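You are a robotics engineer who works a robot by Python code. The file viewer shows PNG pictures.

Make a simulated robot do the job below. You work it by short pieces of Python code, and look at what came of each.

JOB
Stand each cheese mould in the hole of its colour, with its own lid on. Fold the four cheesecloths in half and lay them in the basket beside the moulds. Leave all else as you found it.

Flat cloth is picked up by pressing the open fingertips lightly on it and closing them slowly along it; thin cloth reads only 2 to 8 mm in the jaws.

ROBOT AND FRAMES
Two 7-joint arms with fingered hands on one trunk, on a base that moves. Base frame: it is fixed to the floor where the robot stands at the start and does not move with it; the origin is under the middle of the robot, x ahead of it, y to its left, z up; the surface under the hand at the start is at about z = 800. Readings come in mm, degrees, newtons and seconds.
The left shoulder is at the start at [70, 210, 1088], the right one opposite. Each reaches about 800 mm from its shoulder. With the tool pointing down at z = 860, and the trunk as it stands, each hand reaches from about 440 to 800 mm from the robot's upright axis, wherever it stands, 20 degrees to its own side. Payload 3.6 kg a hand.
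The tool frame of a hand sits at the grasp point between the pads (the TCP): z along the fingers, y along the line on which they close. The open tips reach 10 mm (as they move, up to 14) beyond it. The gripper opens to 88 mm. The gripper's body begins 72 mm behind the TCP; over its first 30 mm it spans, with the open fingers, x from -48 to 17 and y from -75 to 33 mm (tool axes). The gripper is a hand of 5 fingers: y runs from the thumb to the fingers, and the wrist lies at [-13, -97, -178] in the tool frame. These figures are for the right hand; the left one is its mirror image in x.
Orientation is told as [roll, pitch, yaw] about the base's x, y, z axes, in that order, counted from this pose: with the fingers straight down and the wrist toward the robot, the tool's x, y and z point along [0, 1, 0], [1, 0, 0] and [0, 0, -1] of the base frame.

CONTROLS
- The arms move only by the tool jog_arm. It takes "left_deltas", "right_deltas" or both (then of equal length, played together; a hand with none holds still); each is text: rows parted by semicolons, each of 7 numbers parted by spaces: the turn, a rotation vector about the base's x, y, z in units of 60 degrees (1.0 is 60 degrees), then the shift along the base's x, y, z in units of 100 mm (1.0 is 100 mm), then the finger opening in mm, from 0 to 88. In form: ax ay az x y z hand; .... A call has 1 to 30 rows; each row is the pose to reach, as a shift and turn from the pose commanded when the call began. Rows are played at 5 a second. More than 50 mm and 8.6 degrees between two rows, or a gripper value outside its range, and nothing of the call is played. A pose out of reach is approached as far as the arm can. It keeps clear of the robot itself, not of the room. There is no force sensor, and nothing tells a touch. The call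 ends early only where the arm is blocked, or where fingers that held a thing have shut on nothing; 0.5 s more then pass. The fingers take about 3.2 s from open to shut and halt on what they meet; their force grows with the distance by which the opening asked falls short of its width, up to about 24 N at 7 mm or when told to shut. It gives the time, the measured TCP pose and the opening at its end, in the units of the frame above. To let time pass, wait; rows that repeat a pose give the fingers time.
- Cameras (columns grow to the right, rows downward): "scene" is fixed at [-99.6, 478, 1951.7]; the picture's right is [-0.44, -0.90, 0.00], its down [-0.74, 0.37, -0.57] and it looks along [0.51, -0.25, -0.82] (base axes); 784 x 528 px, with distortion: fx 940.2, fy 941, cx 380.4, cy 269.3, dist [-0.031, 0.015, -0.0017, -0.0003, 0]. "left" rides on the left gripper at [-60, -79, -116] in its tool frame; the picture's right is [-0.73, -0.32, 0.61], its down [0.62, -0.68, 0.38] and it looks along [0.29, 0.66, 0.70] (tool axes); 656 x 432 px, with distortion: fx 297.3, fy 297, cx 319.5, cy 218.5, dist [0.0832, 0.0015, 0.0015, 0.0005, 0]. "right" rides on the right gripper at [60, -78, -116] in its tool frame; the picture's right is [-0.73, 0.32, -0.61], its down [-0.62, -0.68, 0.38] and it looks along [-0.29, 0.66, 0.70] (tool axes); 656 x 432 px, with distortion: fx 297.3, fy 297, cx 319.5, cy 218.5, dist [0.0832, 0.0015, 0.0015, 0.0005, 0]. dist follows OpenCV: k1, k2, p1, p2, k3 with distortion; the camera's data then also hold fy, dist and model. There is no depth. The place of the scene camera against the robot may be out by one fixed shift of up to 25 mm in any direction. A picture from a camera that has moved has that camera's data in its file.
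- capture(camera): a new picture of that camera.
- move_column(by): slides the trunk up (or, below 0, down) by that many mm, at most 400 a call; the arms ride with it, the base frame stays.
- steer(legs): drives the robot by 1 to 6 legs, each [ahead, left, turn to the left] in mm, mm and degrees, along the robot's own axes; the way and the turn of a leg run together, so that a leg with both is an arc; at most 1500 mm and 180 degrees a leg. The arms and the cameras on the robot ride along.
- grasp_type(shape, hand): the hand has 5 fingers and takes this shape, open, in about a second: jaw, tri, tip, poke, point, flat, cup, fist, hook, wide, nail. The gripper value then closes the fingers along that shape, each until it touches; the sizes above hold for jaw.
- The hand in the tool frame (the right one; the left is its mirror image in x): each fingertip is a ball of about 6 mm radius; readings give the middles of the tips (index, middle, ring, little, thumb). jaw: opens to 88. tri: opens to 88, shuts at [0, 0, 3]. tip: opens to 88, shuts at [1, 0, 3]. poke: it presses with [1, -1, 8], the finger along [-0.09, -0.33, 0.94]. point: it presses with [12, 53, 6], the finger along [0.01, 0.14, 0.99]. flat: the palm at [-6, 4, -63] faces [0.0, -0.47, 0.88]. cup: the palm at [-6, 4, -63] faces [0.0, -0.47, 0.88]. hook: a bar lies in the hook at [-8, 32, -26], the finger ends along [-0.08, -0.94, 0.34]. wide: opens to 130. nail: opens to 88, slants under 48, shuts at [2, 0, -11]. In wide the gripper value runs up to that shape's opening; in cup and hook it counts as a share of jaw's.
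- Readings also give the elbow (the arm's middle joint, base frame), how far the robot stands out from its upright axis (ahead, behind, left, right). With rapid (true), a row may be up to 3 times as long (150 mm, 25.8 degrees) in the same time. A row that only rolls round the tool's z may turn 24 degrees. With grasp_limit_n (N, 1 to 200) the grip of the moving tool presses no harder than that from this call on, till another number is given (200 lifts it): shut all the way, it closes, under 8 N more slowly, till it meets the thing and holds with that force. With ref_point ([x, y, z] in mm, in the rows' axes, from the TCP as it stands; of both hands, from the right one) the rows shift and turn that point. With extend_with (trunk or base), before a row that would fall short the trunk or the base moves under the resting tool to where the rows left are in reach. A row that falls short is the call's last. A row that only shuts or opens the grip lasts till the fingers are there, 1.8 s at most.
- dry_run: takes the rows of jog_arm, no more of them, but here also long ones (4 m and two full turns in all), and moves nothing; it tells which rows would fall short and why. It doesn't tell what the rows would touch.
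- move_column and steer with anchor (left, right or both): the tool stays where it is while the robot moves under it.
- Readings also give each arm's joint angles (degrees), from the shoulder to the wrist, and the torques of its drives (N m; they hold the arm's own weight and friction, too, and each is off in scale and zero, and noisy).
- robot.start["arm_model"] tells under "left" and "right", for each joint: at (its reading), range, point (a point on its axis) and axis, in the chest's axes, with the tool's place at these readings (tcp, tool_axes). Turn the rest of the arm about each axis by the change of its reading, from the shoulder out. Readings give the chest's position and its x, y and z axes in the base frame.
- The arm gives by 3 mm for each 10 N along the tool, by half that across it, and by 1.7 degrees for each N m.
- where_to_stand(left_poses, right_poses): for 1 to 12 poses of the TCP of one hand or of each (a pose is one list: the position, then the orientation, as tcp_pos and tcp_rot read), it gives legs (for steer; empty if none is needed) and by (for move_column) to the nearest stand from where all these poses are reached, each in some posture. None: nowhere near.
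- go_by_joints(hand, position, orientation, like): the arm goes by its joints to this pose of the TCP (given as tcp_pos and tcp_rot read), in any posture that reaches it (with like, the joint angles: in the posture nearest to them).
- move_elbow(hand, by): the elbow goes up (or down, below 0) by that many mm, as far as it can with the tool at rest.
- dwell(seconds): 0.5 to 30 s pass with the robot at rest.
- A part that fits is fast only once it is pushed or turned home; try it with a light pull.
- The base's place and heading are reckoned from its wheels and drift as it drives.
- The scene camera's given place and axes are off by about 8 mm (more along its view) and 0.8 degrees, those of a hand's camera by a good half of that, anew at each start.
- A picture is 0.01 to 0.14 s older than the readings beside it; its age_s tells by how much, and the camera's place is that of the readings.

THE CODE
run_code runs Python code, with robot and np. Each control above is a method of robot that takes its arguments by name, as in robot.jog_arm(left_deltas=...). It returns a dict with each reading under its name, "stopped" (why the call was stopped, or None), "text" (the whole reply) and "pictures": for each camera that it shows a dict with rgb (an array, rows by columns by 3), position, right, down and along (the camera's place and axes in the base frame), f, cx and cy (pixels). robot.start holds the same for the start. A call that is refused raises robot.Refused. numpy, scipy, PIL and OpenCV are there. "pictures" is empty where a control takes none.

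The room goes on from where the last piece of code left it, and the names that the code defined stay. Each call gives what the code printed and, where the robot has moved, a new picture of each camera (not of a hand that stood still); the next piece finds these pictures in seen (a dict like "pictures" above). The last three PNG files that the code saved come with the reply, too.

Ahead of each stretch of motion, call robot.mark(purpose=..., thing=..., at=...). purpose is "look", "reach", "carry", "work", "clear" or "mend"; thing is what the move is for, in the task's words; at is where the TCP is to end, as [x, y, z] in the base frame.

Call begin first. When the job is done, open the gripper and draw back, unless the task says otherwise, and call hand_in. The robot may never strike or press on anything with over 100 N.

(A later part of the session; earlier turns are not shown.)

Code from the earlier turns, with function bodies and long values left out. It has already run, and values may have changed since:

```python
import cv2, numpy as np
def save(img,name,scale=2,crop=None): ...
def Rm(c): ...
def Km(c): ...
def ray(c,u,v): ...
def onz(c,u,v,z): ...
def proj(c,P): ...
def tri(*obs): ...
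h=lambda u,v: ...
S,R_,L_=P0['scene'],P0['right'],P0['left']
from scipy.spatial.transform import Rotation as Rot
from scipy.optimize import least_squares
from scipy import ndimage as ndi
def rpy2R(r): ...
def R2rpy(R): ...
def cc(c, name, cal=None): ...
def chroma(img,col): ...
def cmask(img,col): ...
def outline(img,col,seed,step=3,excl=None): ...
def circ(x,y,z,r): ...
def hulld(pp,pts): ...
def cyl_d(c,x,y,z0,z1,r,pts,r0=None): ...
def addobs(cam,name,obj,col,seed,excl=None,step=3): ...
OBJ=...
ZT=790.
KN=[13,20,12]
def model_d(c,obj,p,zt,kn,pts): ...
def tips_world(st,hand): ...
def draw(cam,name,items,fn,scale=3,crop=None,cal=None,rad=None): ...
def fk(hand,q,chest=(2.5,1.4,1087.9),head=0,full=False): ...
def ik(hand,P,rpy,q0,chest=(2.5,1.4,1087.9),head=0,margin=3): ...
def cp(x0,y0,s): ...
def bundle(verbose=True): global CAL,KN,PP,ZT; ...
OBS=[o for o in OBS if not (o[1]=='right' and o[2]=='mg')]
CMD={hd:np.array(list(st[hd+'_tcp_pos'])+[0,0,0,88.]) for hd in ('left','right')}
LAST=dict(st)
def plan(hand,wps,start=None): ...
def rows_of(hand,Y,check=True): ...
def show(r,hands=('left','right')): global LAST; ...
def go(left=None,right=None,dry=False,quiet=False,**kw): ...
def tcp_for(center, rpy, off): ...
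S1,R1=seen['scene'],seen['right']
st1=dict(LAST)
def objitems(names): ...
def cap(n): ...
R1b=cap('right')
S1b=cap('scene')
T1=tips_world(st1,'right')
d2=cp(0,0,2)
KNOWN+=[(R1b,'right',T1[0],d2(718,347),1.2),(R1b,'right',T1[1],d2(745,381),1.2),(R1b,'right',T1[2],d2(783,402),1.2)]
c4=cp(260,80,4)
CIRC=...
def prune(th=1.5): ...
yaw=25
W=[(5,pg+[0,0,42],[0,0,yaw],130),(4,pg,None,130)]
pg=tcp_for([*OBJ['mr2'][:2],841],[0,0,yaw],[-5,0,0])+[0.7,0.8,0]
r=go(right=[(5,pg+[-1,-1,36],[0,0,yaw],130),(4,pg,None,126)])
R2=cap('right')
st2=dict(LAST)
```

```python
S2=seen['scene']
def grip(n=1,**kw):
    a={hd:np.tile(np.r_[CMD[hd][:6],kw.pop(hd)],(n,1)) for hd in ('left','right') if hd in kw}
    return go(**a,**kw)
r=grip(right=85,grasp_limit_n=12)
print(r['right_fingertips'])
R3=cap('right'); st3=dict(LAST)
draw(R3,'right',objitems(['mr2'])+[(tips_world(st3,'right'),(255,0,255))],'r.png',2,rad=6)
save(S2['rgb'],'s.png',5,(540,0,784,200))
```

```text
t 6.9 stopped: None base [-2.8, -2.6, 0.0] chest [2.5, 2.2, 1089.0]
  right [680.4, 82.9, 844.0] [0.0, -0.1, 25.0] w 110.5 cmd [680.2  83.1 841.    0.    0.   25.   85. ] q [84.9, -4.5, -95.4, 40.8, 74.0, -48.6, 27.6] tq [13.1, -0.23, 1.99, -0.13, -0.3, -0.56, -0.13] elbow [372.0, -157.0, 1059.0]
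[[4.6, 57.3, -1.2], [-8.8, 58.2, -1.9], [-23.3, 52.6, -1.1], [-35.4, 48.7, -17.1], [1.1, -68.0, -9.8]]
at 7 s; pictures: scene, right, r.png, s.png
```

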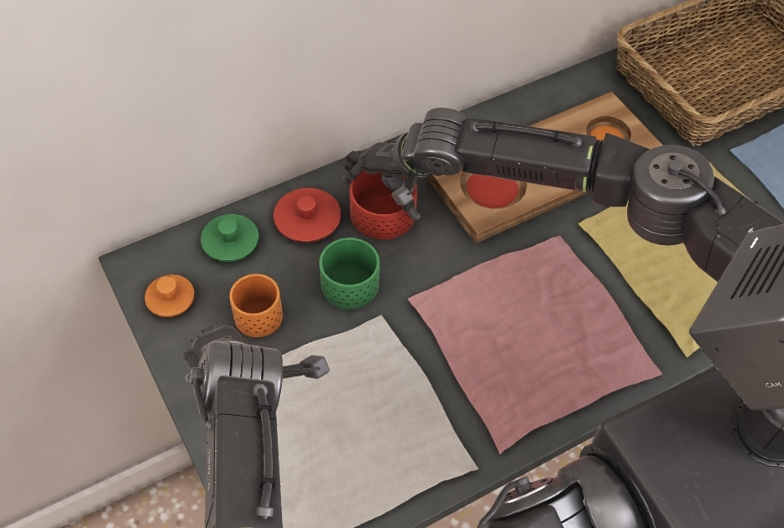

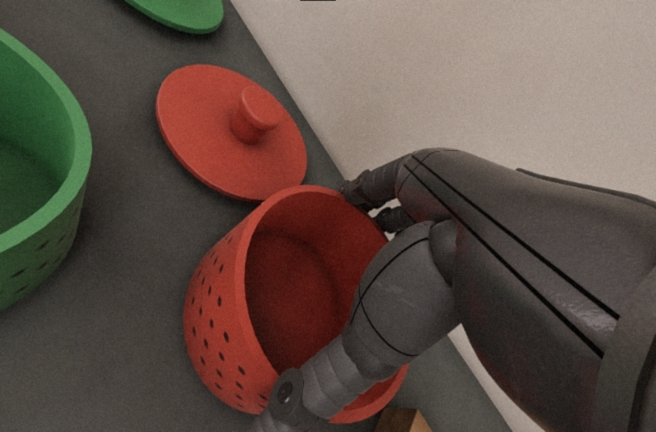

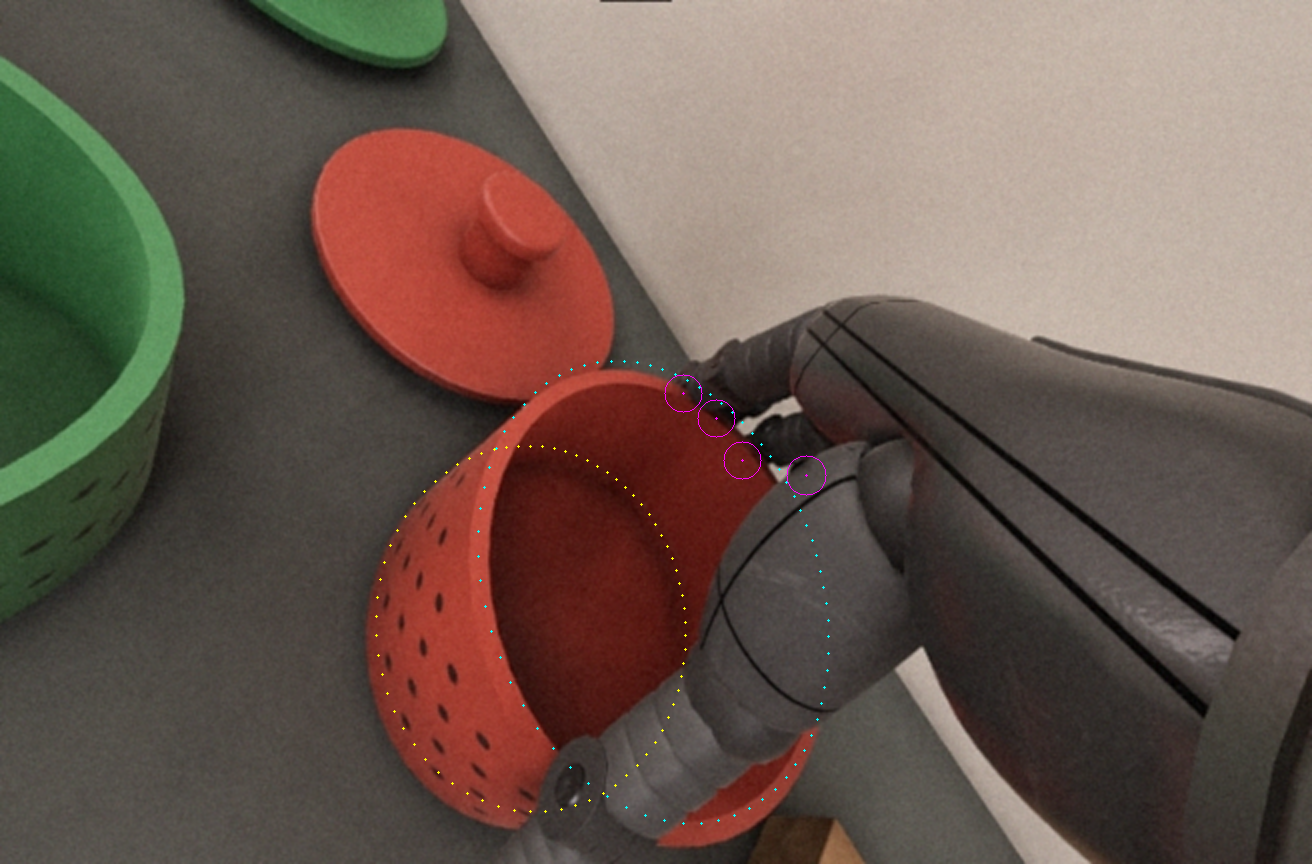

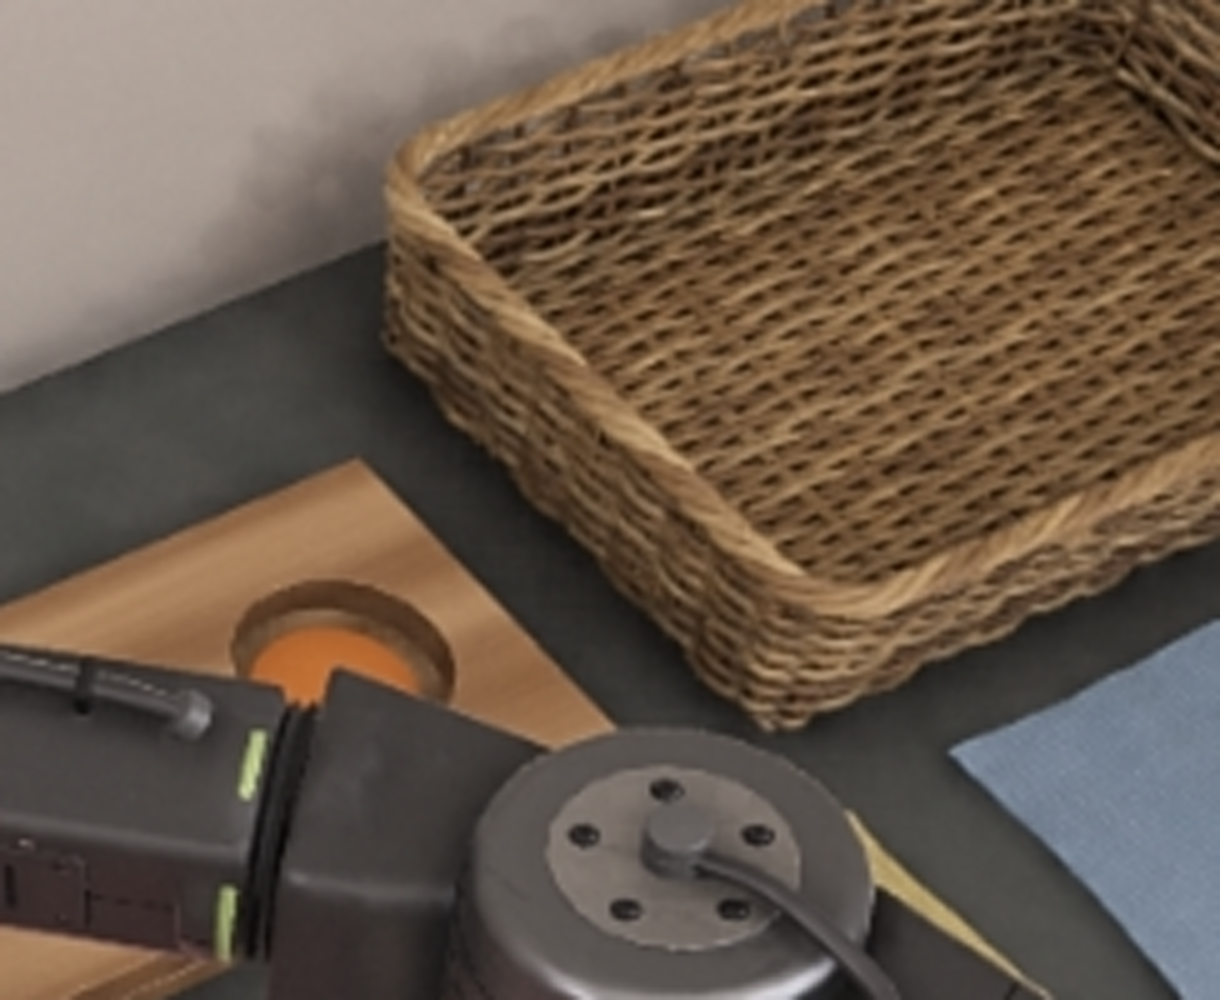

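```python
robot.mark(purpose='carry',thing='red cheese mould',at=[645.,-95.,852.])
r=go(right=[(3,CMD['right'][:3]+[-3,-2,18],None,None)])
print(r['right_fingertips'])
R4=cap('right'); S4=cap('scene'); st4=dict(LAST)
def cyl3(p,r,z0,z1):
    R=Rot.from_rotvec(np.radians([p[3],p[4],0])).as_matrix()
    return np.vstack([circ(0,0,z0,r),circ(0,0,z1,r)])@R.T+p[:3]
def fit_cyl(views,r,H,p0,prior=(30,30,30,10,10)):
    # p: bottom centre and tilt; views: (cam,name,pts)
    p0=np.array(p0,float); cs=[(cc(c,n),pts) for c,n,pts in views]
    def f(p): return np.concatenate([hulld(proj(c,cyl3(p,r,0,H)),pts) for c,pts in cs]+[(p-p0)/np.array(prior)])
    s=least_squares(f,p0,loss='cauchy',f_scale=3); s=least_squares(f,s.x,loss='cauchy',f_scale=.5)
    print('fit',s.x,'sd',0.5*np.sqrt(np.diag(np.linalg.pinv(s.jac.T@s.jac))),'inliers',(np.abs(s.fun)<.8).sum(),len(s.fun)); return s.x
v=[(R4,'right',outline(R4['rgb'],'red',(215,340))),(S4,'scene',outline(S4['rgb'],'red',(383,222),2))]
p4=fit_cyl(v,50,57,[677,75,815,0,0])
draw(R4,'right',[(cyl3(p4,50,0,57),(0,255,255))],'r.png',2)
draw(S4,'scene',[(cyl3(p4,50,0,57),(0,255,255)),(tips_world(st4,'right'),(255,0,255))],'s.png',8,(320,130,460,250),rad=6)
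```

```text
t 8.1 stopped: None base [-2.8, -2.6, 0.0] chest [2.4, 1.8, 1089.0]
  right [675.9, 80.1, 860.0] [-0.1, 0.3, 25.0] w 99.6 cmd [677.2  81.1 859.    0.    0.   25.   85. ] q [86.6, -2.6, -94.9, 44.8, 73.7, -50.8, 29.4] tq [16.65, -1.47, 3.7, -1.25, -0.47, 0.27, -0.07] elbow [374.0, -167.0, 1068.0]
[[4.6, 44.9, 4.2], [-9.0, 50.7, 1.3], [-23.6, 48.6, -0.5], [-35.8, 48.7, -16.7], [-0.1, -60.0, -2.8]]
fit [670.54  70.51 802.67  -0.34   0.77] sd [0.06 0.07 0.13 0.12 0.27] inliers 183 288
at 8 s; pictures: scene, right, r.png, s.png
```

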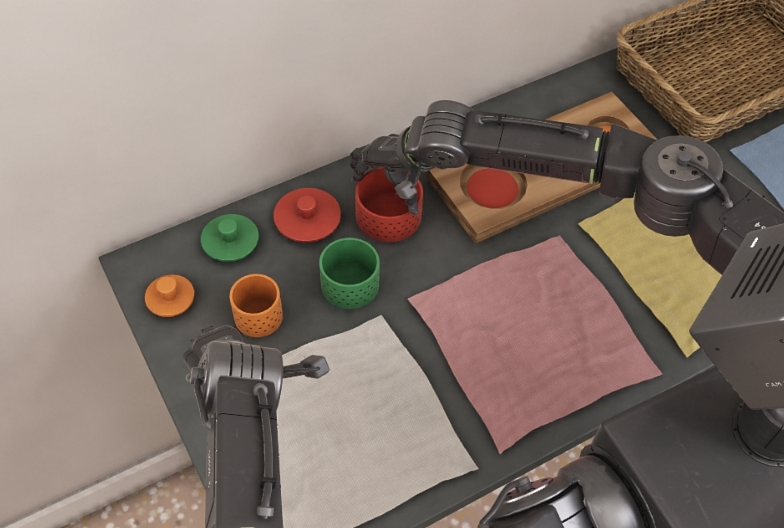

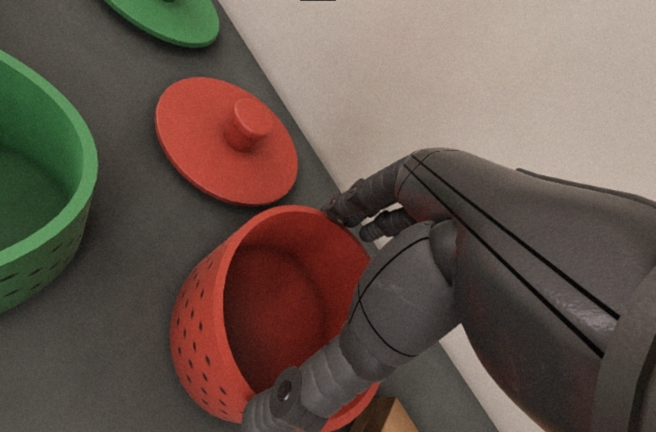

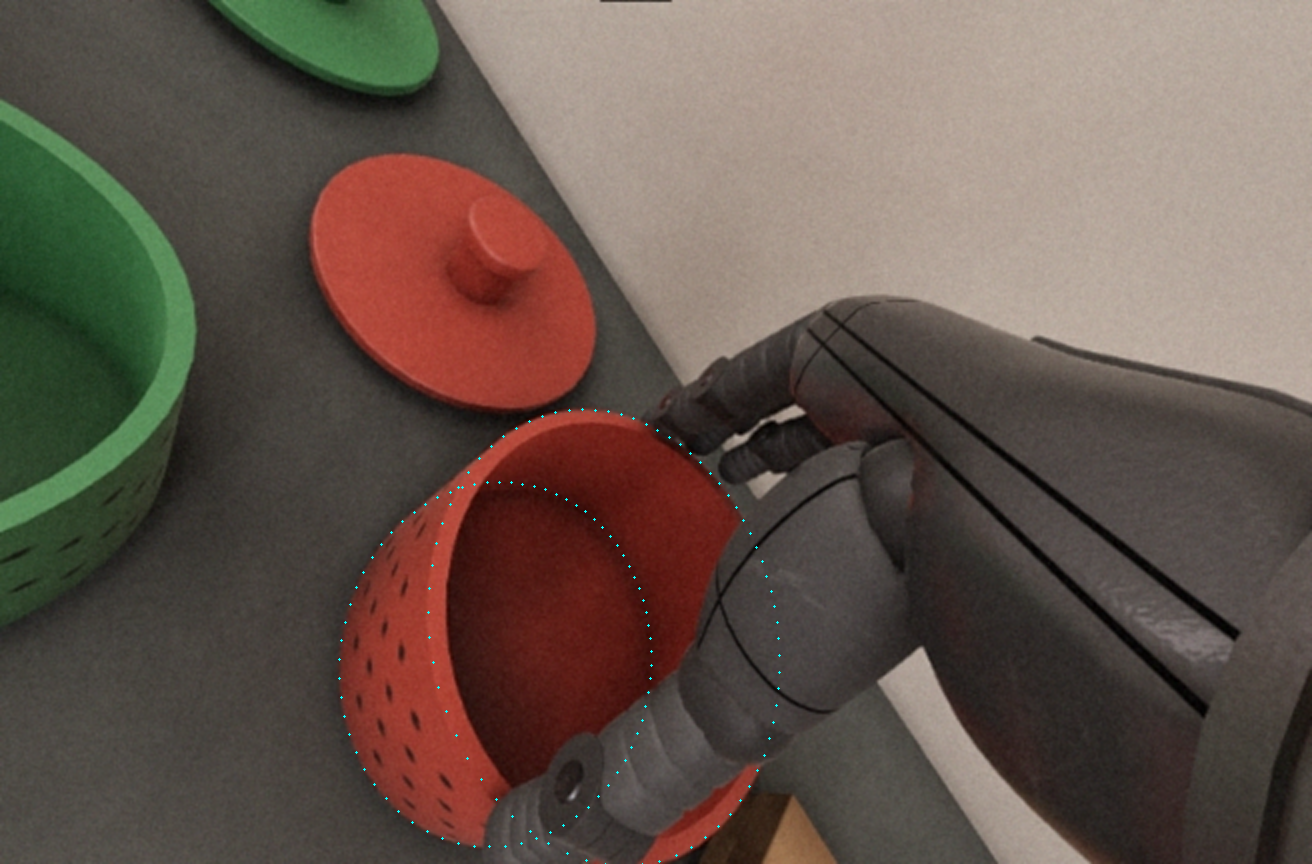

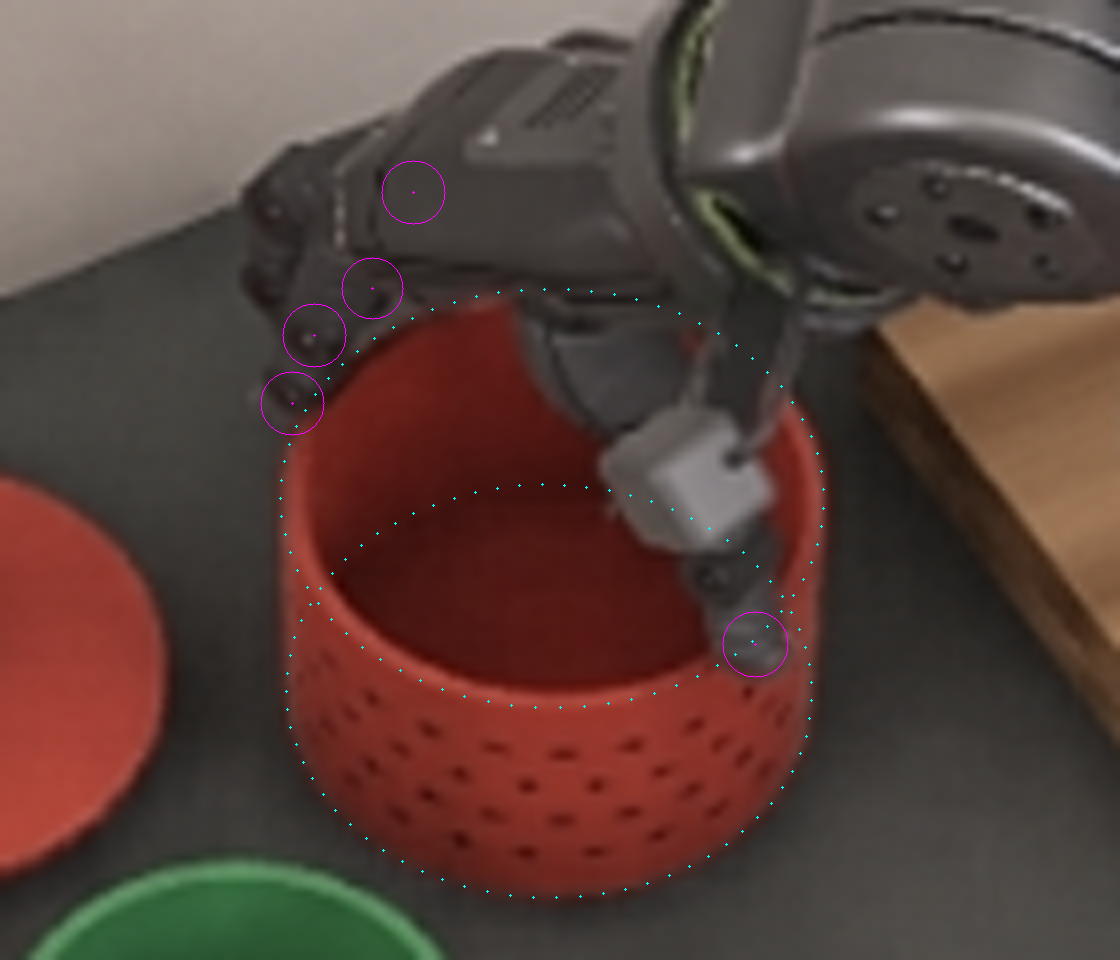

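```python
robot.mark(purpose='mend',thing='red cheese mould',at=[625.,54.,849.])
r=go(right=[(3,CMD['right'][:3]+[-6,-3,24],None,110)])
r=robot.grasp_type(shape='tri',hand='right'); CMD['right'][6]=88; show(r,['right']); print(r['right_fingertips'])
R5=cap('right'); S5=cap('scene'); st5=dict(LAST)
v=[(R5,'right',outline(R5['rgb'],'red',(215,340))),(S5,'scene',outline(S5['rgb'],'red',(388,228),2))]
p5=fit_cyl(v,50,57,p4,prior=(30,30,30,.05,.05))
```

```text
t 9.3 stopped: None base [-2.8, -2.6, 0.0] chest [2.8, 1.9, 1088.9]
  right [670.1, 77.2, 883.3] [-0.1, 0.2, 25.0] w 109.1 cmd [671.2  78.1 883.    0.    0.   25.  110. ] q [88.9, -0.1, -94.0, 50.1, 73.2, -53.4, 31.8] tq [17.09, -0.63, 4.1, -0.9, -0.4, 0.1, -0.08] elbow [377.0, -181.0, 1081.0]
t 10.2 stopped: None base [-2.8, -2.6, 0.0] chest [2.7, 1.8, 1088.9]
  right [670.0, 77.3, 883.2] [-0.1, 0.2, 25.0] w 79.9 cmd [671.2  78.1 883.    0.    0.   25.   88. ] q [88.9, -0.1, -94.0, 50.1, 73.2, -53.4, 31.8] tq [17.07, -0.77, 4.44, -1.02, -0.43, 0.12, -0.05] elbow [377.0, -181.0, 1081.0]
[[6.9, 48.9, 2.3], [-7.0, 50.5, 3.0], [-20.4, -6.4, -43.1], [-31.4, -6.0, -45.8], [1.0, -50.7, 1.4]]
fit [666.89  68.55 802.84  -0.18   0.15] sd [0.05 0.07 0.09 0.11 0.12] inliers 250 370
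at 10 s; pictures: scene, right
```

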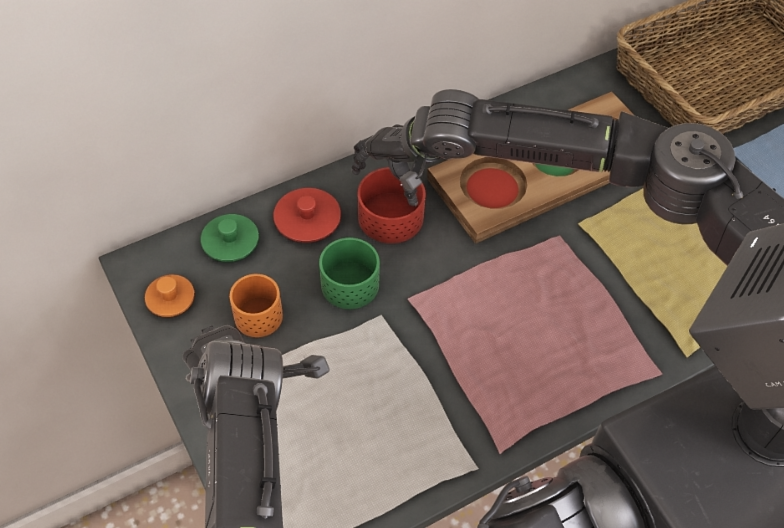

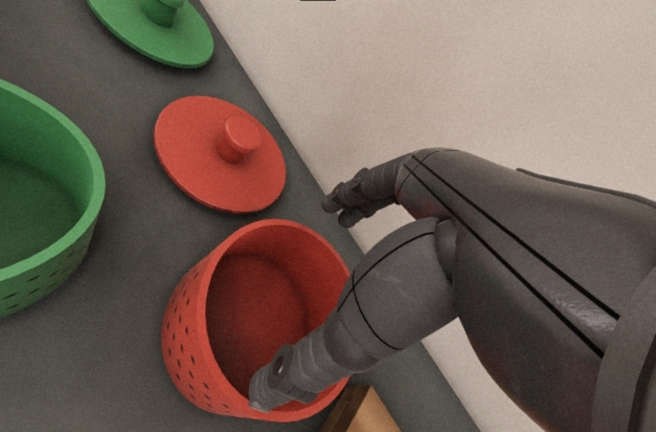

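```python
yaw=20
pg=tcp_for([p5[0],p5[1],846.],[0,0,yaw],[0,48,0])+[0.9,0.9,0]; print(pg)
robot.mark(purpose='reach',thing='red cheese mould',at=[float(v) for v in pg])
r=go(right=[(5,pg+[3,1,30],[0,0,yaw],58),(4,pg,None,36)],quiet=True)
r=grip(right=0,grasp_limit_n=16); print(r['right_fingertips'])
R6=cap('right'); S6=cap('scene'); st6=dict(LAST)
v=[(R6,'right',outline(R6['rgb'],'red',(260,290))),(S6,'scene',outline(S6['rgb'],'red',(380,228),2))]
p6=fit_cyl(v,50,57,p5)
draw(R6,'right',[(cyl3(p6,50,0,57),(0,255,255)),(tips_world(st6,'right'),(255,0,255))],'r.png',2,rad=6)
```

```text
[622.69  53.03 846.  ]
t 15.2 stopped: None base [-2.8, -2.6, 0.0] chest [2.7, 1.6, 1085.5]
  right [622.3, 51.8, 846.9] [-0.2, -0.1, 19.9] w 0.0 cmd [622.7  53.  846.    0.    0.   20.    0. ] q [89.8, 10.1, -101.1, 73.5, 62.4, -54.5, 55.6] tq [15.49, -1.45, 4.85, -0.65, -0.42, -0.03, -0.09] elbow [377.0, -236.0, 1079.0]
[[7.9, 3.5, 4.8], [-7.0, 6.6, 3.0], [-21.8, -6.0, -50.6], [-29.0, -6.4, -56.2], [0.5, -6.6, 3.0]]
fit [664.74  71.54 803.38  -0.3    0.15] sd [0.26 0.13 0.24 0.24 0.35] inliers 170 368
at 15 s; pictures: scene, right, r.png
```

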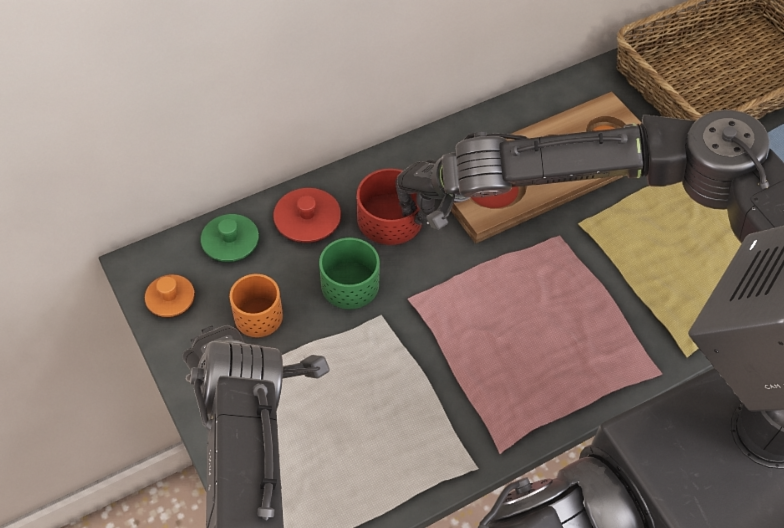

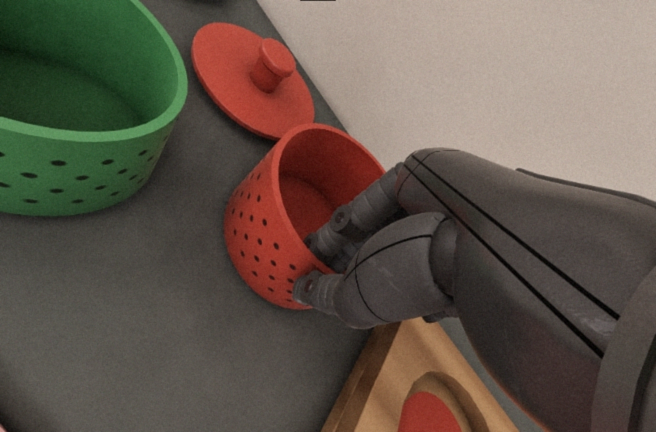

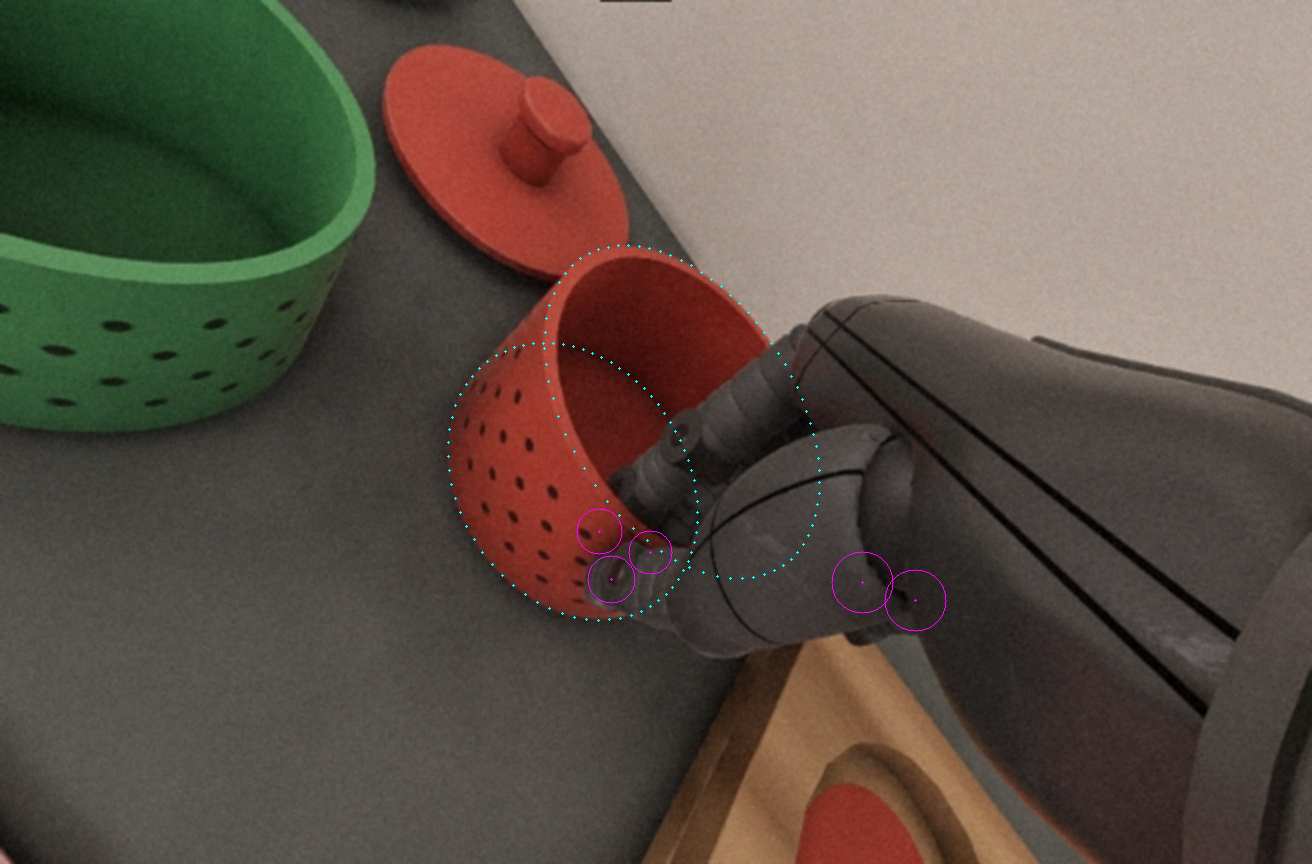

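```python
robot.mark(purpose='carry',thing='red cheese mould',at=[599.,-115.,855.])
r=go(right=[(5,CMD['right'][:3]+[-4,-12,36],None,None)])
print(r['right_fingertips'])
R7=cap('right'); S7=cap('scene'); st7=dict(LAST)
v=[(R7,'right',outline(R7['rgb'],'red',(260,290))),(S7,'scene',outline(S7['rgb'],'red',(385,215),2))]
p7=fit_cyl(v,50,57,p6+[-4,-12,36,0,0])
draw(R7,'right',[(cyl3(p7,50,0,57),(0,255,255)),(tips_world(st7,'right'),(255,0,255))]+objitems(['hr']),'r.png',2,rad=6)
```

```text
t 16.7 stopped: None base [-2.8, -2.6, 0.0] chest [2.7, 1.5, 1085.5]
  right [618.0, 40.0, 882.9] [-0.2, 0.0, 20.0] w 0.0 cmd [618.7  41.  882.    0.    0.   20.    0. ] q [93.0, 13.2, -98.8, 77.6, 64.8, -57.9, 54.3] tq [16.89, -0.51, 5.98, -0.98, -0.52, 0.03, -0.11] elbow [375.0, -252.0, 1097.0]
[[7.5, 3.2, 3.7], [-7.2, 6.7, 3.3], [-20.8, -4.7, -56.1], [-31.9, -5.3, -59.1], [-0.3, -6.0, 1.8]]
fit [651.31  59.05 830.7   -5.74   9.49] sd [0.15 0.09 0.17 0.21 0.2 ] inliers 181 396
at 17 s; pictures: scene, right, r.png
```

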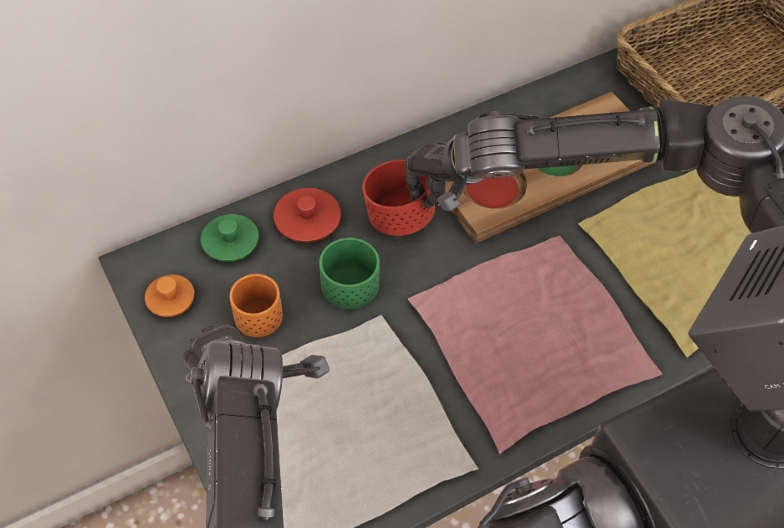

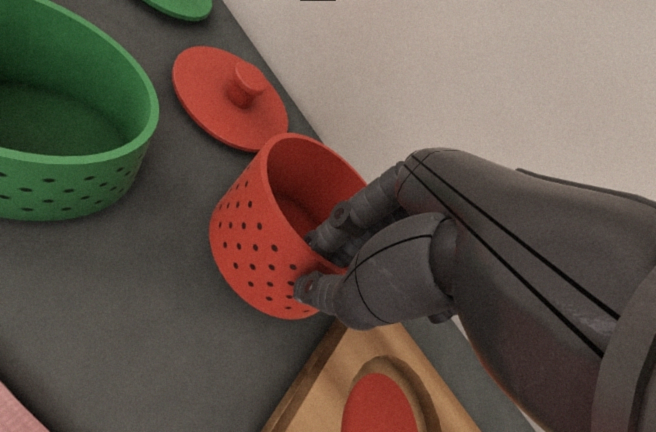

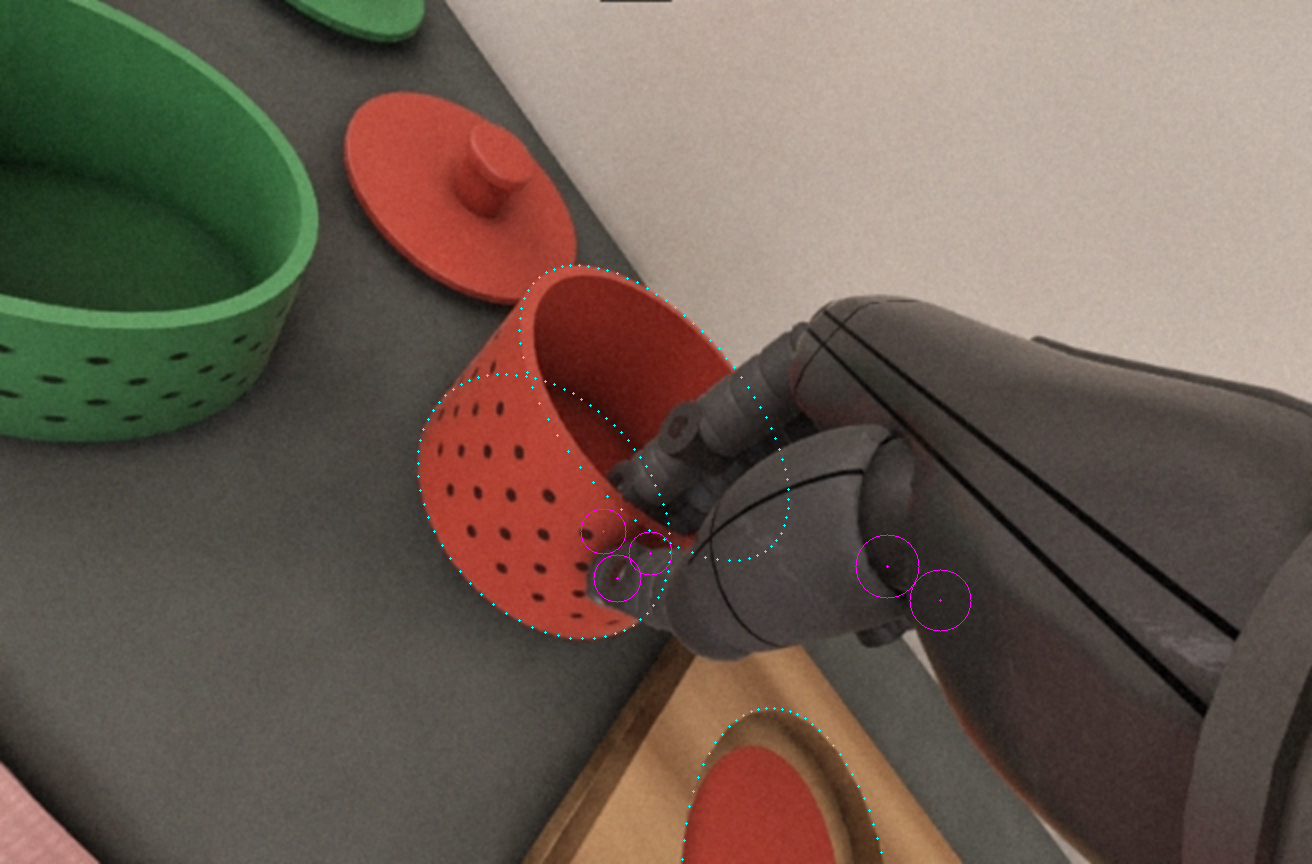

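```python
def wood(img):
    hsv=cv2.cvtColor(cv2.GaussianBlur(img,(3,3),0),cv2.COLOR_RGB2HSV); H,Sa,V=[hsv[...,i].astype(int) for i in range(3)]
    return (H>=9)&(H<=20)&(Sa>80)&(Sa<165)&(V>95)
def hole_edges(cam,name,o,rng=3.0,gmin=4):
    c=cc(cam,name); x,y,r,hh=OBJ[o]; q=proj(c,circ(x,y,ZT+hh,r)); t=np.roll(q,-1,0)-np.roll(q,1,0); t/=np.linalg.norm(t,axis=1)[:,None]
    nr=np.stack([-t[:,1],t[:,0]],1)
    if np.mean(np.sum(nr*(q-q.mean(0)),1))<0: nr=-nr
    img=cam['rgb']; wm=wood(img); g_=ndi.gaussian_filter(img[...,1].astype(float),.6); out=[]; s=np.arange(-rng-1,rng+1.01,.25); Hh,W=g_.shape
    hsv=cv2.cvtColor(cv2.GaussianBlur(img,(3,3),0),cv2.COLOR_RGB2HSV)
    for p,n_,t_ in zip(q,nr,t):
        if not(7<p[0]<W-8 and 7<p[1]<Hh-8): continue
        po=np.round(p+n_*4).astype(int); pi=np.round(p-n_*2.5).astype(int)
        if not wm[po[1],po[0]] or hsv[pi[1],pi[0],1]<70: continue
        v=0
        for k in (-1,0,1):
            qq=p[None]+s[:,None]*n_[None]+k*t_; v=v+ndi.map_coordinates(g_,[qq[:,1],qq[:,0]],order=3,prefilter=False)/3
        g=np.gradient(v)*4; i=np.argmax(g)
        if i<4 or i>len(s)-5 or g[i]<gmin: continue
        w=np.clip(g[i-4:i+5]-0.5*g[i],0,None); out.append(p+n_*np.sum(w*s[i-4:i+5])/w.sum())
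    return np.array(out).reshape(-1,2)
CIRC=[]
for cam,name,os_ in [(R_,'right',['hr','hg','ho']),(S,'scene',['hr']),(S1b,'scene',['hr','hg']),(S2,'scene',['hr','ho']),(S5,'scene',['hr','hg']),(R6,'right',['hr']),(R7,'right',['hr']),(R1b,'right',['hr']),(S6,'scene',['ho'])]:
    for o in os_:
        e=hole_edges(cam,name,o,3 if name=='right' else 2); print(name,o,len(e),end='; ')
        if len(e)>4: CIRC.append((cam,name,o,e))
addobs(R7,'right','mg','green',(60,200),step=6); addobs(R7,'right','lr','red',(195,80),lambda u,v:v>125)
addobs(R2,'right','mg','green',(30,250),step=6); addobs(R2,'right','lr','red',(195,120),lambda u,v:v>170)
prune(3); bundle()
def inhand(p,stt,hand):
    R=rpy2R(stt[hand+'_tcp_rot']); a=Rot.from_rotvec(np.radians([p[3],p[4],0])).apply([0,0,1])
    return R.T@(p[:3]-np.array(stt[hand+'_tcp_pos'])),R.T@a
def level_pose(ct,at,target,yaw):
    R=rpy2R([0,0,yaw]); a=R@at; ax=np.cross(a,[0,0,1]); ang=np.arcsin(np.linalg.norm(ax))
    R=Rot.from_rotvec(ax/(np.linalg.norm(ax)+1e-12)*ang).as_matrix()@R
    return np.array(target,float)-R@ct,R2rpy(R)
v=[(R7,'right',outline(R7['rgb'],'red',(260,290))),(S7,'scene',outline(S7['rgb'],'red',(385,215),2))]
p7=fit_cyl(v,OBJ['mr'][2],OBJ['mr'][3],p7)
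ct,at=inhand(p7,st7,'right'); print(ct,at)
pt,rt=level_pose(ct,at,[*OBJ['hr'][:2],ZT+OBJ['hr'][3]+14],8); print(pt,rt)
W=[(3,CMD['right'][:3]+[-5,-28,12],(CMD['right'][3:6]*.65+rt*.35),None),(6,pt,rt,None)]
go(right=W,dry=True);
```

```text
right hr 33; right hg 42; right ho 26; scene hr 21; scene hr 41; scene hg 26; scene hr 34; scene ho 40; scene hr 56; scene hg 21; right hr 26; right hr 31; right hr 16; scene ho 30; right mg 10 56
right mg 30 62
rms 0.33 ZT 802.6 +- 0.7 knob [14.67 25.95]
scene [-4.86 16.66  8.62 -0.01 -0.65  0.46] [3.33 3.57 2.23 0.15 0.14 0.06]
left [-1.12  7.23 -6.1   0.54 -0.24 -0.75] [0.74 0.79 1.07 0.16 0.13 0.1 ]
right [ 1.05 -0.92  3.21  0.01 -0.01 -0.03] [0.32 0.34 0.64 0.07 0.06 0.06]
mr [629.84  51.18  49.9   57.38] +- [0.58 0.3  0.17 0.42]
mg [582.39 177.09  41.91  57.21] +- [0.46 0.26 0.12 0.37]
mo [589.53 316.47  33.97  57.52] +- [0.68 0.39 0.2  0.66]
lr [721.32 182.71  50.85   8.39] +- [0.62 0.37 0.13 0.41]
lg [731.96 303.75  42.72   8.01] +- [0.74 0.56 0.2  0.53]
lo [672.98 417.99  34.82   8.59] +- [1.22 0.69 0.22 1.29]
hr [642.73 -95.26  51.37  22.85] +- [0.79 0.55 0.14 0.62]
hg [ 647.1  -213.22   43.46   22.86] +- [0.91 0.77 0.32 0.62]
ho [ 651.6  -314.93   35.8    22.86] +- [0.97 0.97 0.19 0.62]
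mr2 [681.33  77.74  49.98  57.04] +- [0.64 0.29 0.19 0.38]
[[785.31 488.21 801.83]
 [514.49 160.18 804.59]
 [567.52 -24.48 802.44]
 [709.53 -18.16 825.45]]
[0.1, 0.2, 0.1, 0.2, 0.1, 0.1, 0.2, 0.3, 0.3, 0.1, 0.3, 0.3, 0.2, 0.2, 0.1, 0.3, 0.3, 0.7, 0.4, 0.2, 0.4, 0.2, 0.9, 0.2, 0.2, 0.4, 0.5, 0.2, 0.4, 0.2, 0.5, 0.3, 0.5, 0.8, 0.6, 0.3, 0.4, 0.8, 0.5, 0.5, 0.3, 0.0, 0.7, 0.3, 0.1, 0.2, 0.1, 0.7, 0.4, 0.1, 0.5, 0.7, 0.4, 0.3, 0.5, 1.6, 0.4, 0.3, 0.8, 0.4, 0.2, 0.9, 0.4, 0.8, 0.7, 0.8, 1.4, 0.3, 0.4, 0.1, 0.3]
fit [650.95  58.93 830.67  -5.83   9.64] sd [0.15 0.09 0.18 0.21 0.2 ] inliers 181 396
[ 6.7  37.43 52.21] [ 0.03  0.19 -0.98]
[ 597.63 -110.06  883.3 ] [  2.01 -11.05   7.81]
every row is in reach
right fingertips at the last pose, as now bent (base frame): [[599.0, -103.0, 881.0], [604.0, -117.0, 882.0], [585.0, -136.0, 936.0], [585.0, -146.0, 940.0], [591.0, -112.0, 881.0]]
at 17 s; pictures: scene
```

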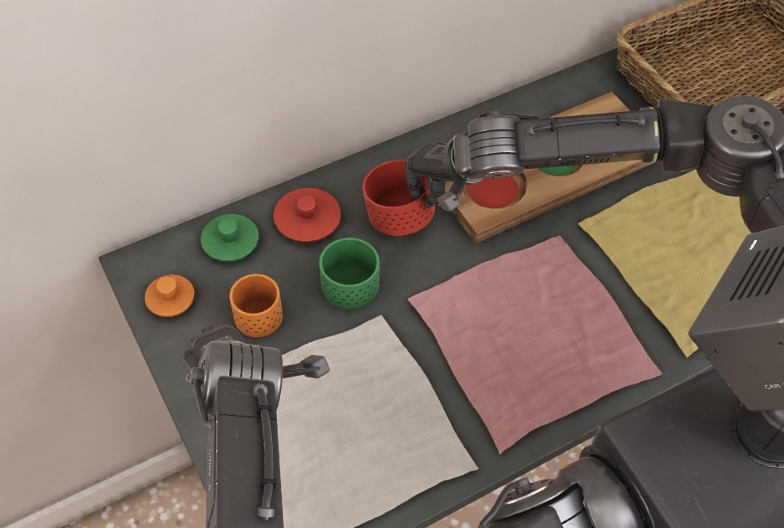

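```python
pt,rt=level_pose(ct,at,[*OBJ['hr'][:2],ZT+OBJ['hr'][3]+15],8); pt=pt+[.7,.9,-.9]
W=[(3,CMD['right'][:3]+[-5,-28,14],(CMD['right'][3:6]*.65+rt*.35),None),(7,pt,rt,None)]
r=go(right=W); print(r['right_fingertips'])
def held(hand,col,o,ct,at,scene=True):
    global Cm,Sm,stm
    Cm=cap(hand); Sm=cap('scene'); stm=dict(LAST); R=rpy2R(stm[hand+'_tcp_rot']); c0=np.array(stm[hand+'_tcp_pos'])+R@ct; a=R@at
    p0=np.r_[c0,np.degrees(-a[1]),np.degrees(a[0])]; r_,H=OBJ[o][2:]; v=[]
    for cam,n,stp in ((Cm,hand,3),(Sm,'scene',2)):
        if n=='scene' and not scene: continue
        q=proj(cc(cam,n),cyl3(p0,r_,0,H)); m=cmask(cam['rgb'],col); hm=np.zeros(m.shape,np.uint8); cv2.fillConvexPoly(hm,cv2.convexHull(q.astype(np.int32)),1)
        lab,_=ndi.label(m); ids=lab[(hm>0)&m]
        if len(ids)<50: continue
        ys,xs=np.nonzero(lab==np.bincount(ids).argmax()); k=len(xs)//2
        v.append((cam,n,outline(cam['rgb'],col,(xs[k],ys[k]),stp)))
    print('expected',p0); p=fit_cyl(v,r_,H,p0)
    hname='h'+o[1]
    draw(Cm,hand,[(cyl3(p,r_,0,H),(0,255,255)),(circ(OBJ[hname][0],OBJ[hname][1],ZT+OBJ[hname][3],OBJ[hname][2]),(255,255,0))],'r.png',4,(170,100,470,370))
    u,w=proj(cc(Sm,'scene'),p[:3])[0].astype(int)
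    draw(Sm,'scene',[(cyl3(p,r_,0,H),(0,255,255)),(circ(OBJ[hname][0],OBJ[hname][1],ZT+OBJ[hname][3],OBJ[hname][2]),(255,255,0))],'s.png',7,(max(0,u-70),max(0,w-70),u+70,w+55))
    return p
p8=held('right','red','mr',ct,at); print(OBJ['hr'])
```

```text
t 19.3 stopped: None base [-2.8, -2.6, 0.0] chest [2.4, 0.9, 1088.0]
  right [597.1, -110.4, 884.0] [1.8, -10.6, 7.7] w 0.0 cmd [ 598.3 -109.2  883.4    2.   -11.     7.8    0. ] q [92.5, 41.4, -101.7, 105.6, 43.4, -57.1, 74.8] tq [14.39, -1.39, 6.03, -0.72, -0.66, 0.12, -0.04] elbow [319.0, -392.0, 1093.0]
[[7.8, 4.0, 4.1], [-6.2, 6.0, 3.2], [-20.7, -3.8, -54.9], [-31.9, -5.3, -59.1], [1.1, -6.0, 2.0]]
expected [641.92 -95.92 839.8   -0.27   0.42]
fit [641.47 -97.   838.17  -0.61   1.27] sd [0.23 0.1  0.2  0.17 0.31] inliers 145 315
[642.73 -95.26  51.37  22.85]
at 19 s; pictures: scene, right, r.png, s.png
```

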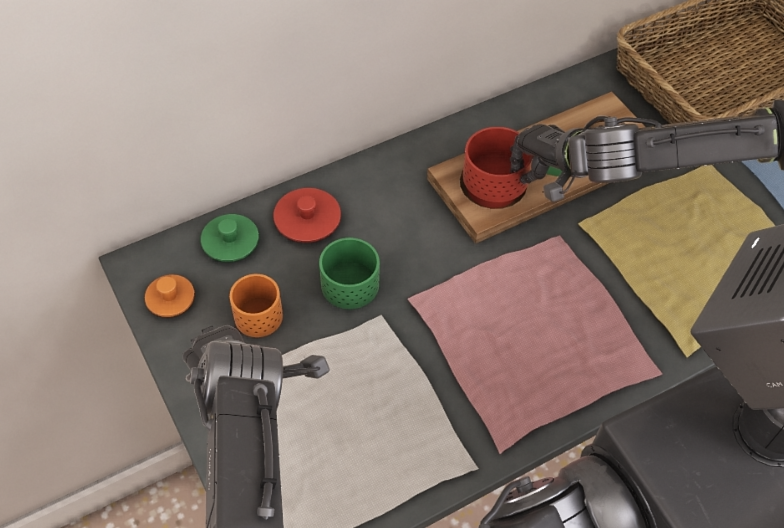

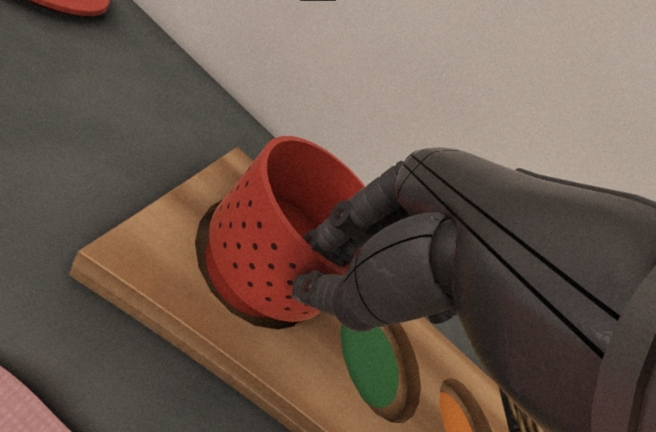

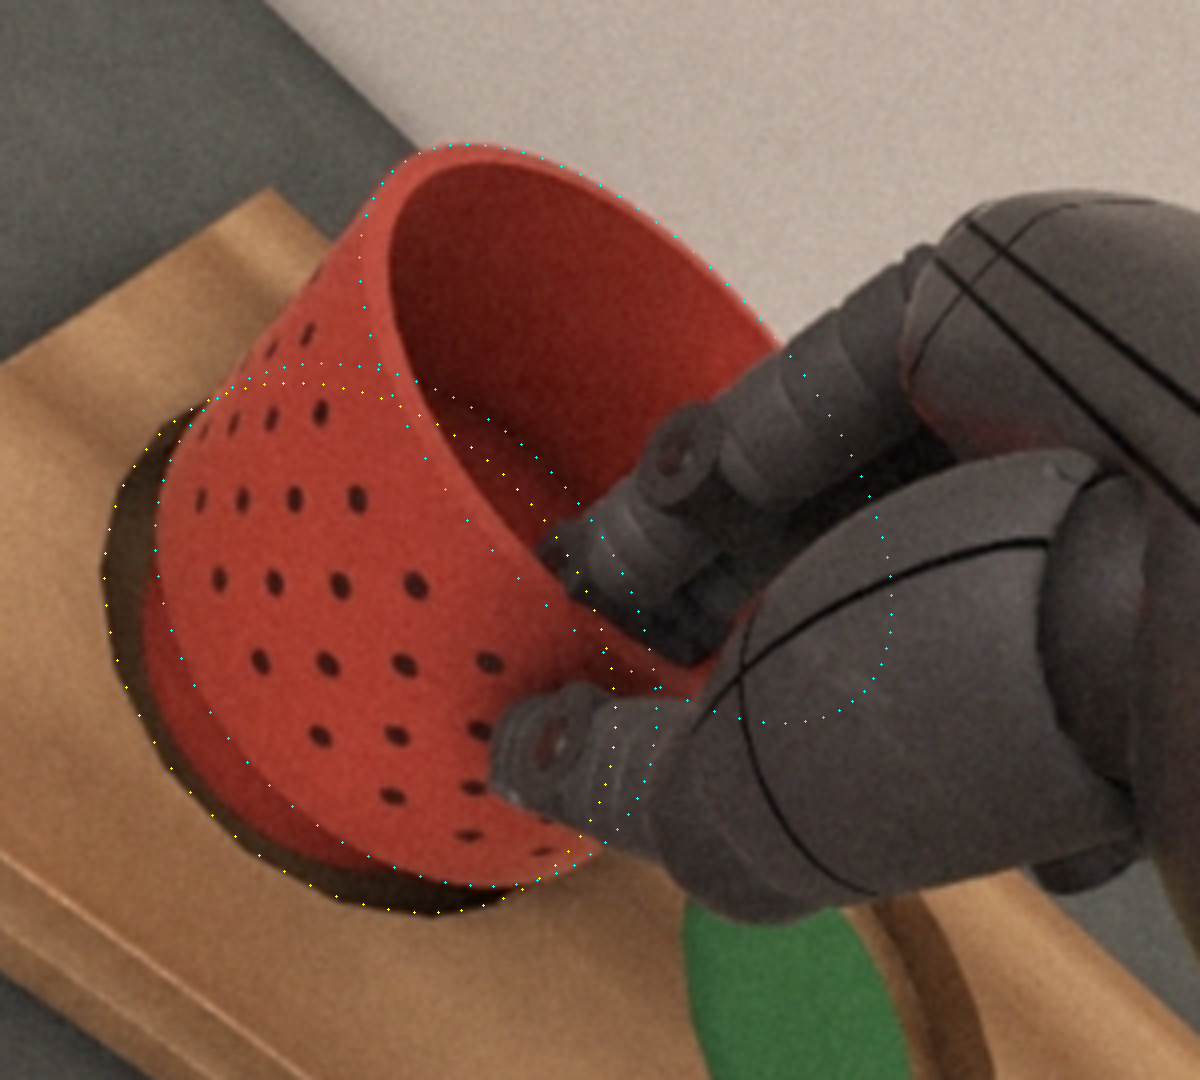

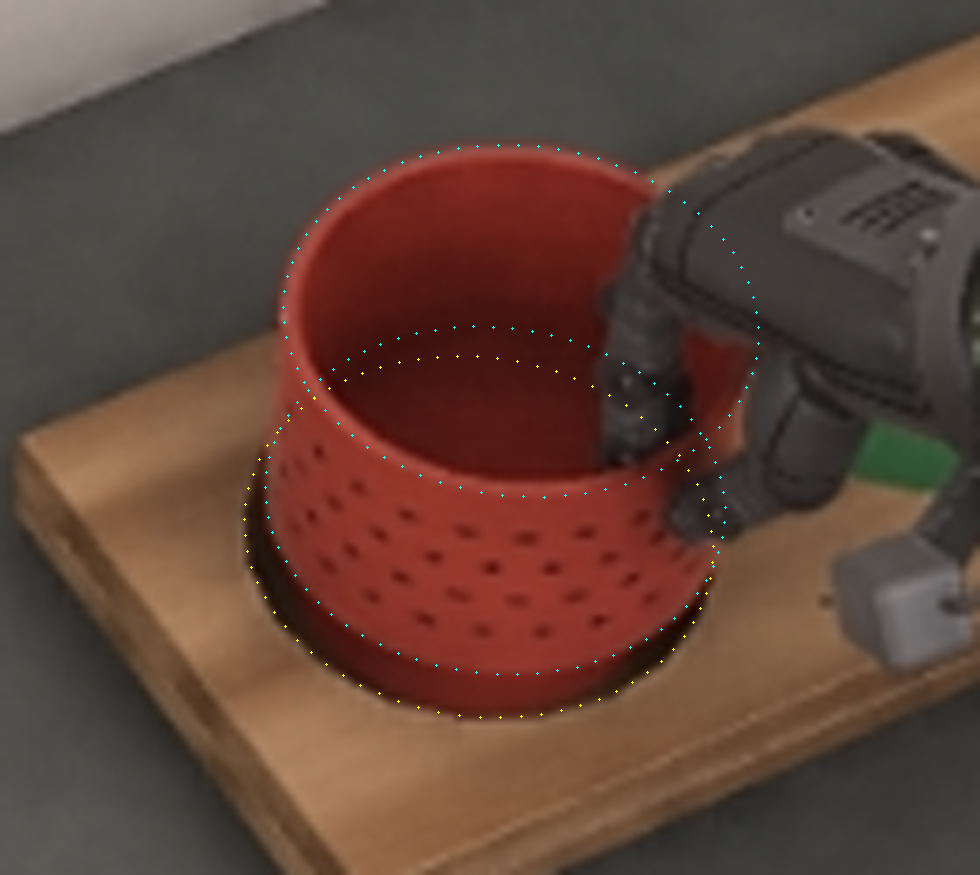

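```python
for o in ('hg','ho','hr'):
    e=hole_edges(Cm,'right',o); print(o,len(e))
    if len(e)>4: CIRC.append((Cm,'right',o,e))
bundle(False); print({k:OBJ[k] for k in ('hr','hg','ho')},ZT)
vs=[(Cm,'right','hg',outline(Cm['rgb'],'green',(370,370),2)),(R_,'right','hg',outline(R_['rgb'],'green',(425,355),2)),(S5,'scene','hr',outline(S5['rgb'],'red',(492,188),2))]
for cam,n,o,pts in vs:
    s=least_squares(lambda p:hulld(proj(cc(cam,n),circ(OBJ[o][0],OBJ[o][1],p[0],p[1])),pts),[812,OBJ[o][2]-8],loss='cauchy',f_scale=.4); print(o,s.x,(np.abs(s.fun)<.7).mean())
```

```text
hg 44
ho 30
hr 34
{'hr': array([642.11, -95.32,  51.47,  23.2 ]), 'hg': array([ 646.76, -213.42,   43.59,   23.2 ]), 'ho': array([ 651.04, -315.2 ,   35.78,   23.21])} 802.5772038954232
hg [812.75  33.08] 0.5196078431372549
hg [814.58  30.16] 0.5
hr [812.45  39.66] 1.0
at 19 s; pictures: none, as the robot has not moved
```

```python
ZF=812.5
def cmd_off(hand): return CMD[hand][:6]-np.r_[LAST[hand+'_tcp_pos'],LAST[hand+'_tcp_rot']]
ct,at=inhand(p8,stm,'right'); off=cmd_off('right')
pt,rt=level_pose(ct,at,[*OBJ['hr'][:2],ZF+0.3],7.7); pt+=off[:3]; rt+=off[3:]
r=go(right=[(3,pt+[0,0,16],rt,None),(4,pt,None,None)])
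p9=held('right','red','mr',ct,at)
```

```text
t 21.3 stopped: None base [-2.8, -2.6, 0.0] chest [2.1, 0.9, 1088.9]
  right [596.7, -109.0, 858.3] [2.4, -12.3, 7.6] w 0.0 cmd [ 597.9 -107.8  856.9    2.5  -12.4    7.6    0. ] q [90.1, 41.1, -104.1, 105.5, 36.7, -54.6, 79.9] tq [12.59, -0.9, 5.52, 0.0, -0.59, -0.08, 0.07] elbow [320.0, -391.0, 1082.0]
expected [642.33 -94.95 813.92   0.19  -0.34]
fit [654.   -96.75 810.04  -1.62  -0.26] sd [0.5  0.22 0.37 0.28 0.4 ] inliers 70 293
at 21 s; pictures: scene, right, r.png, s.png
```

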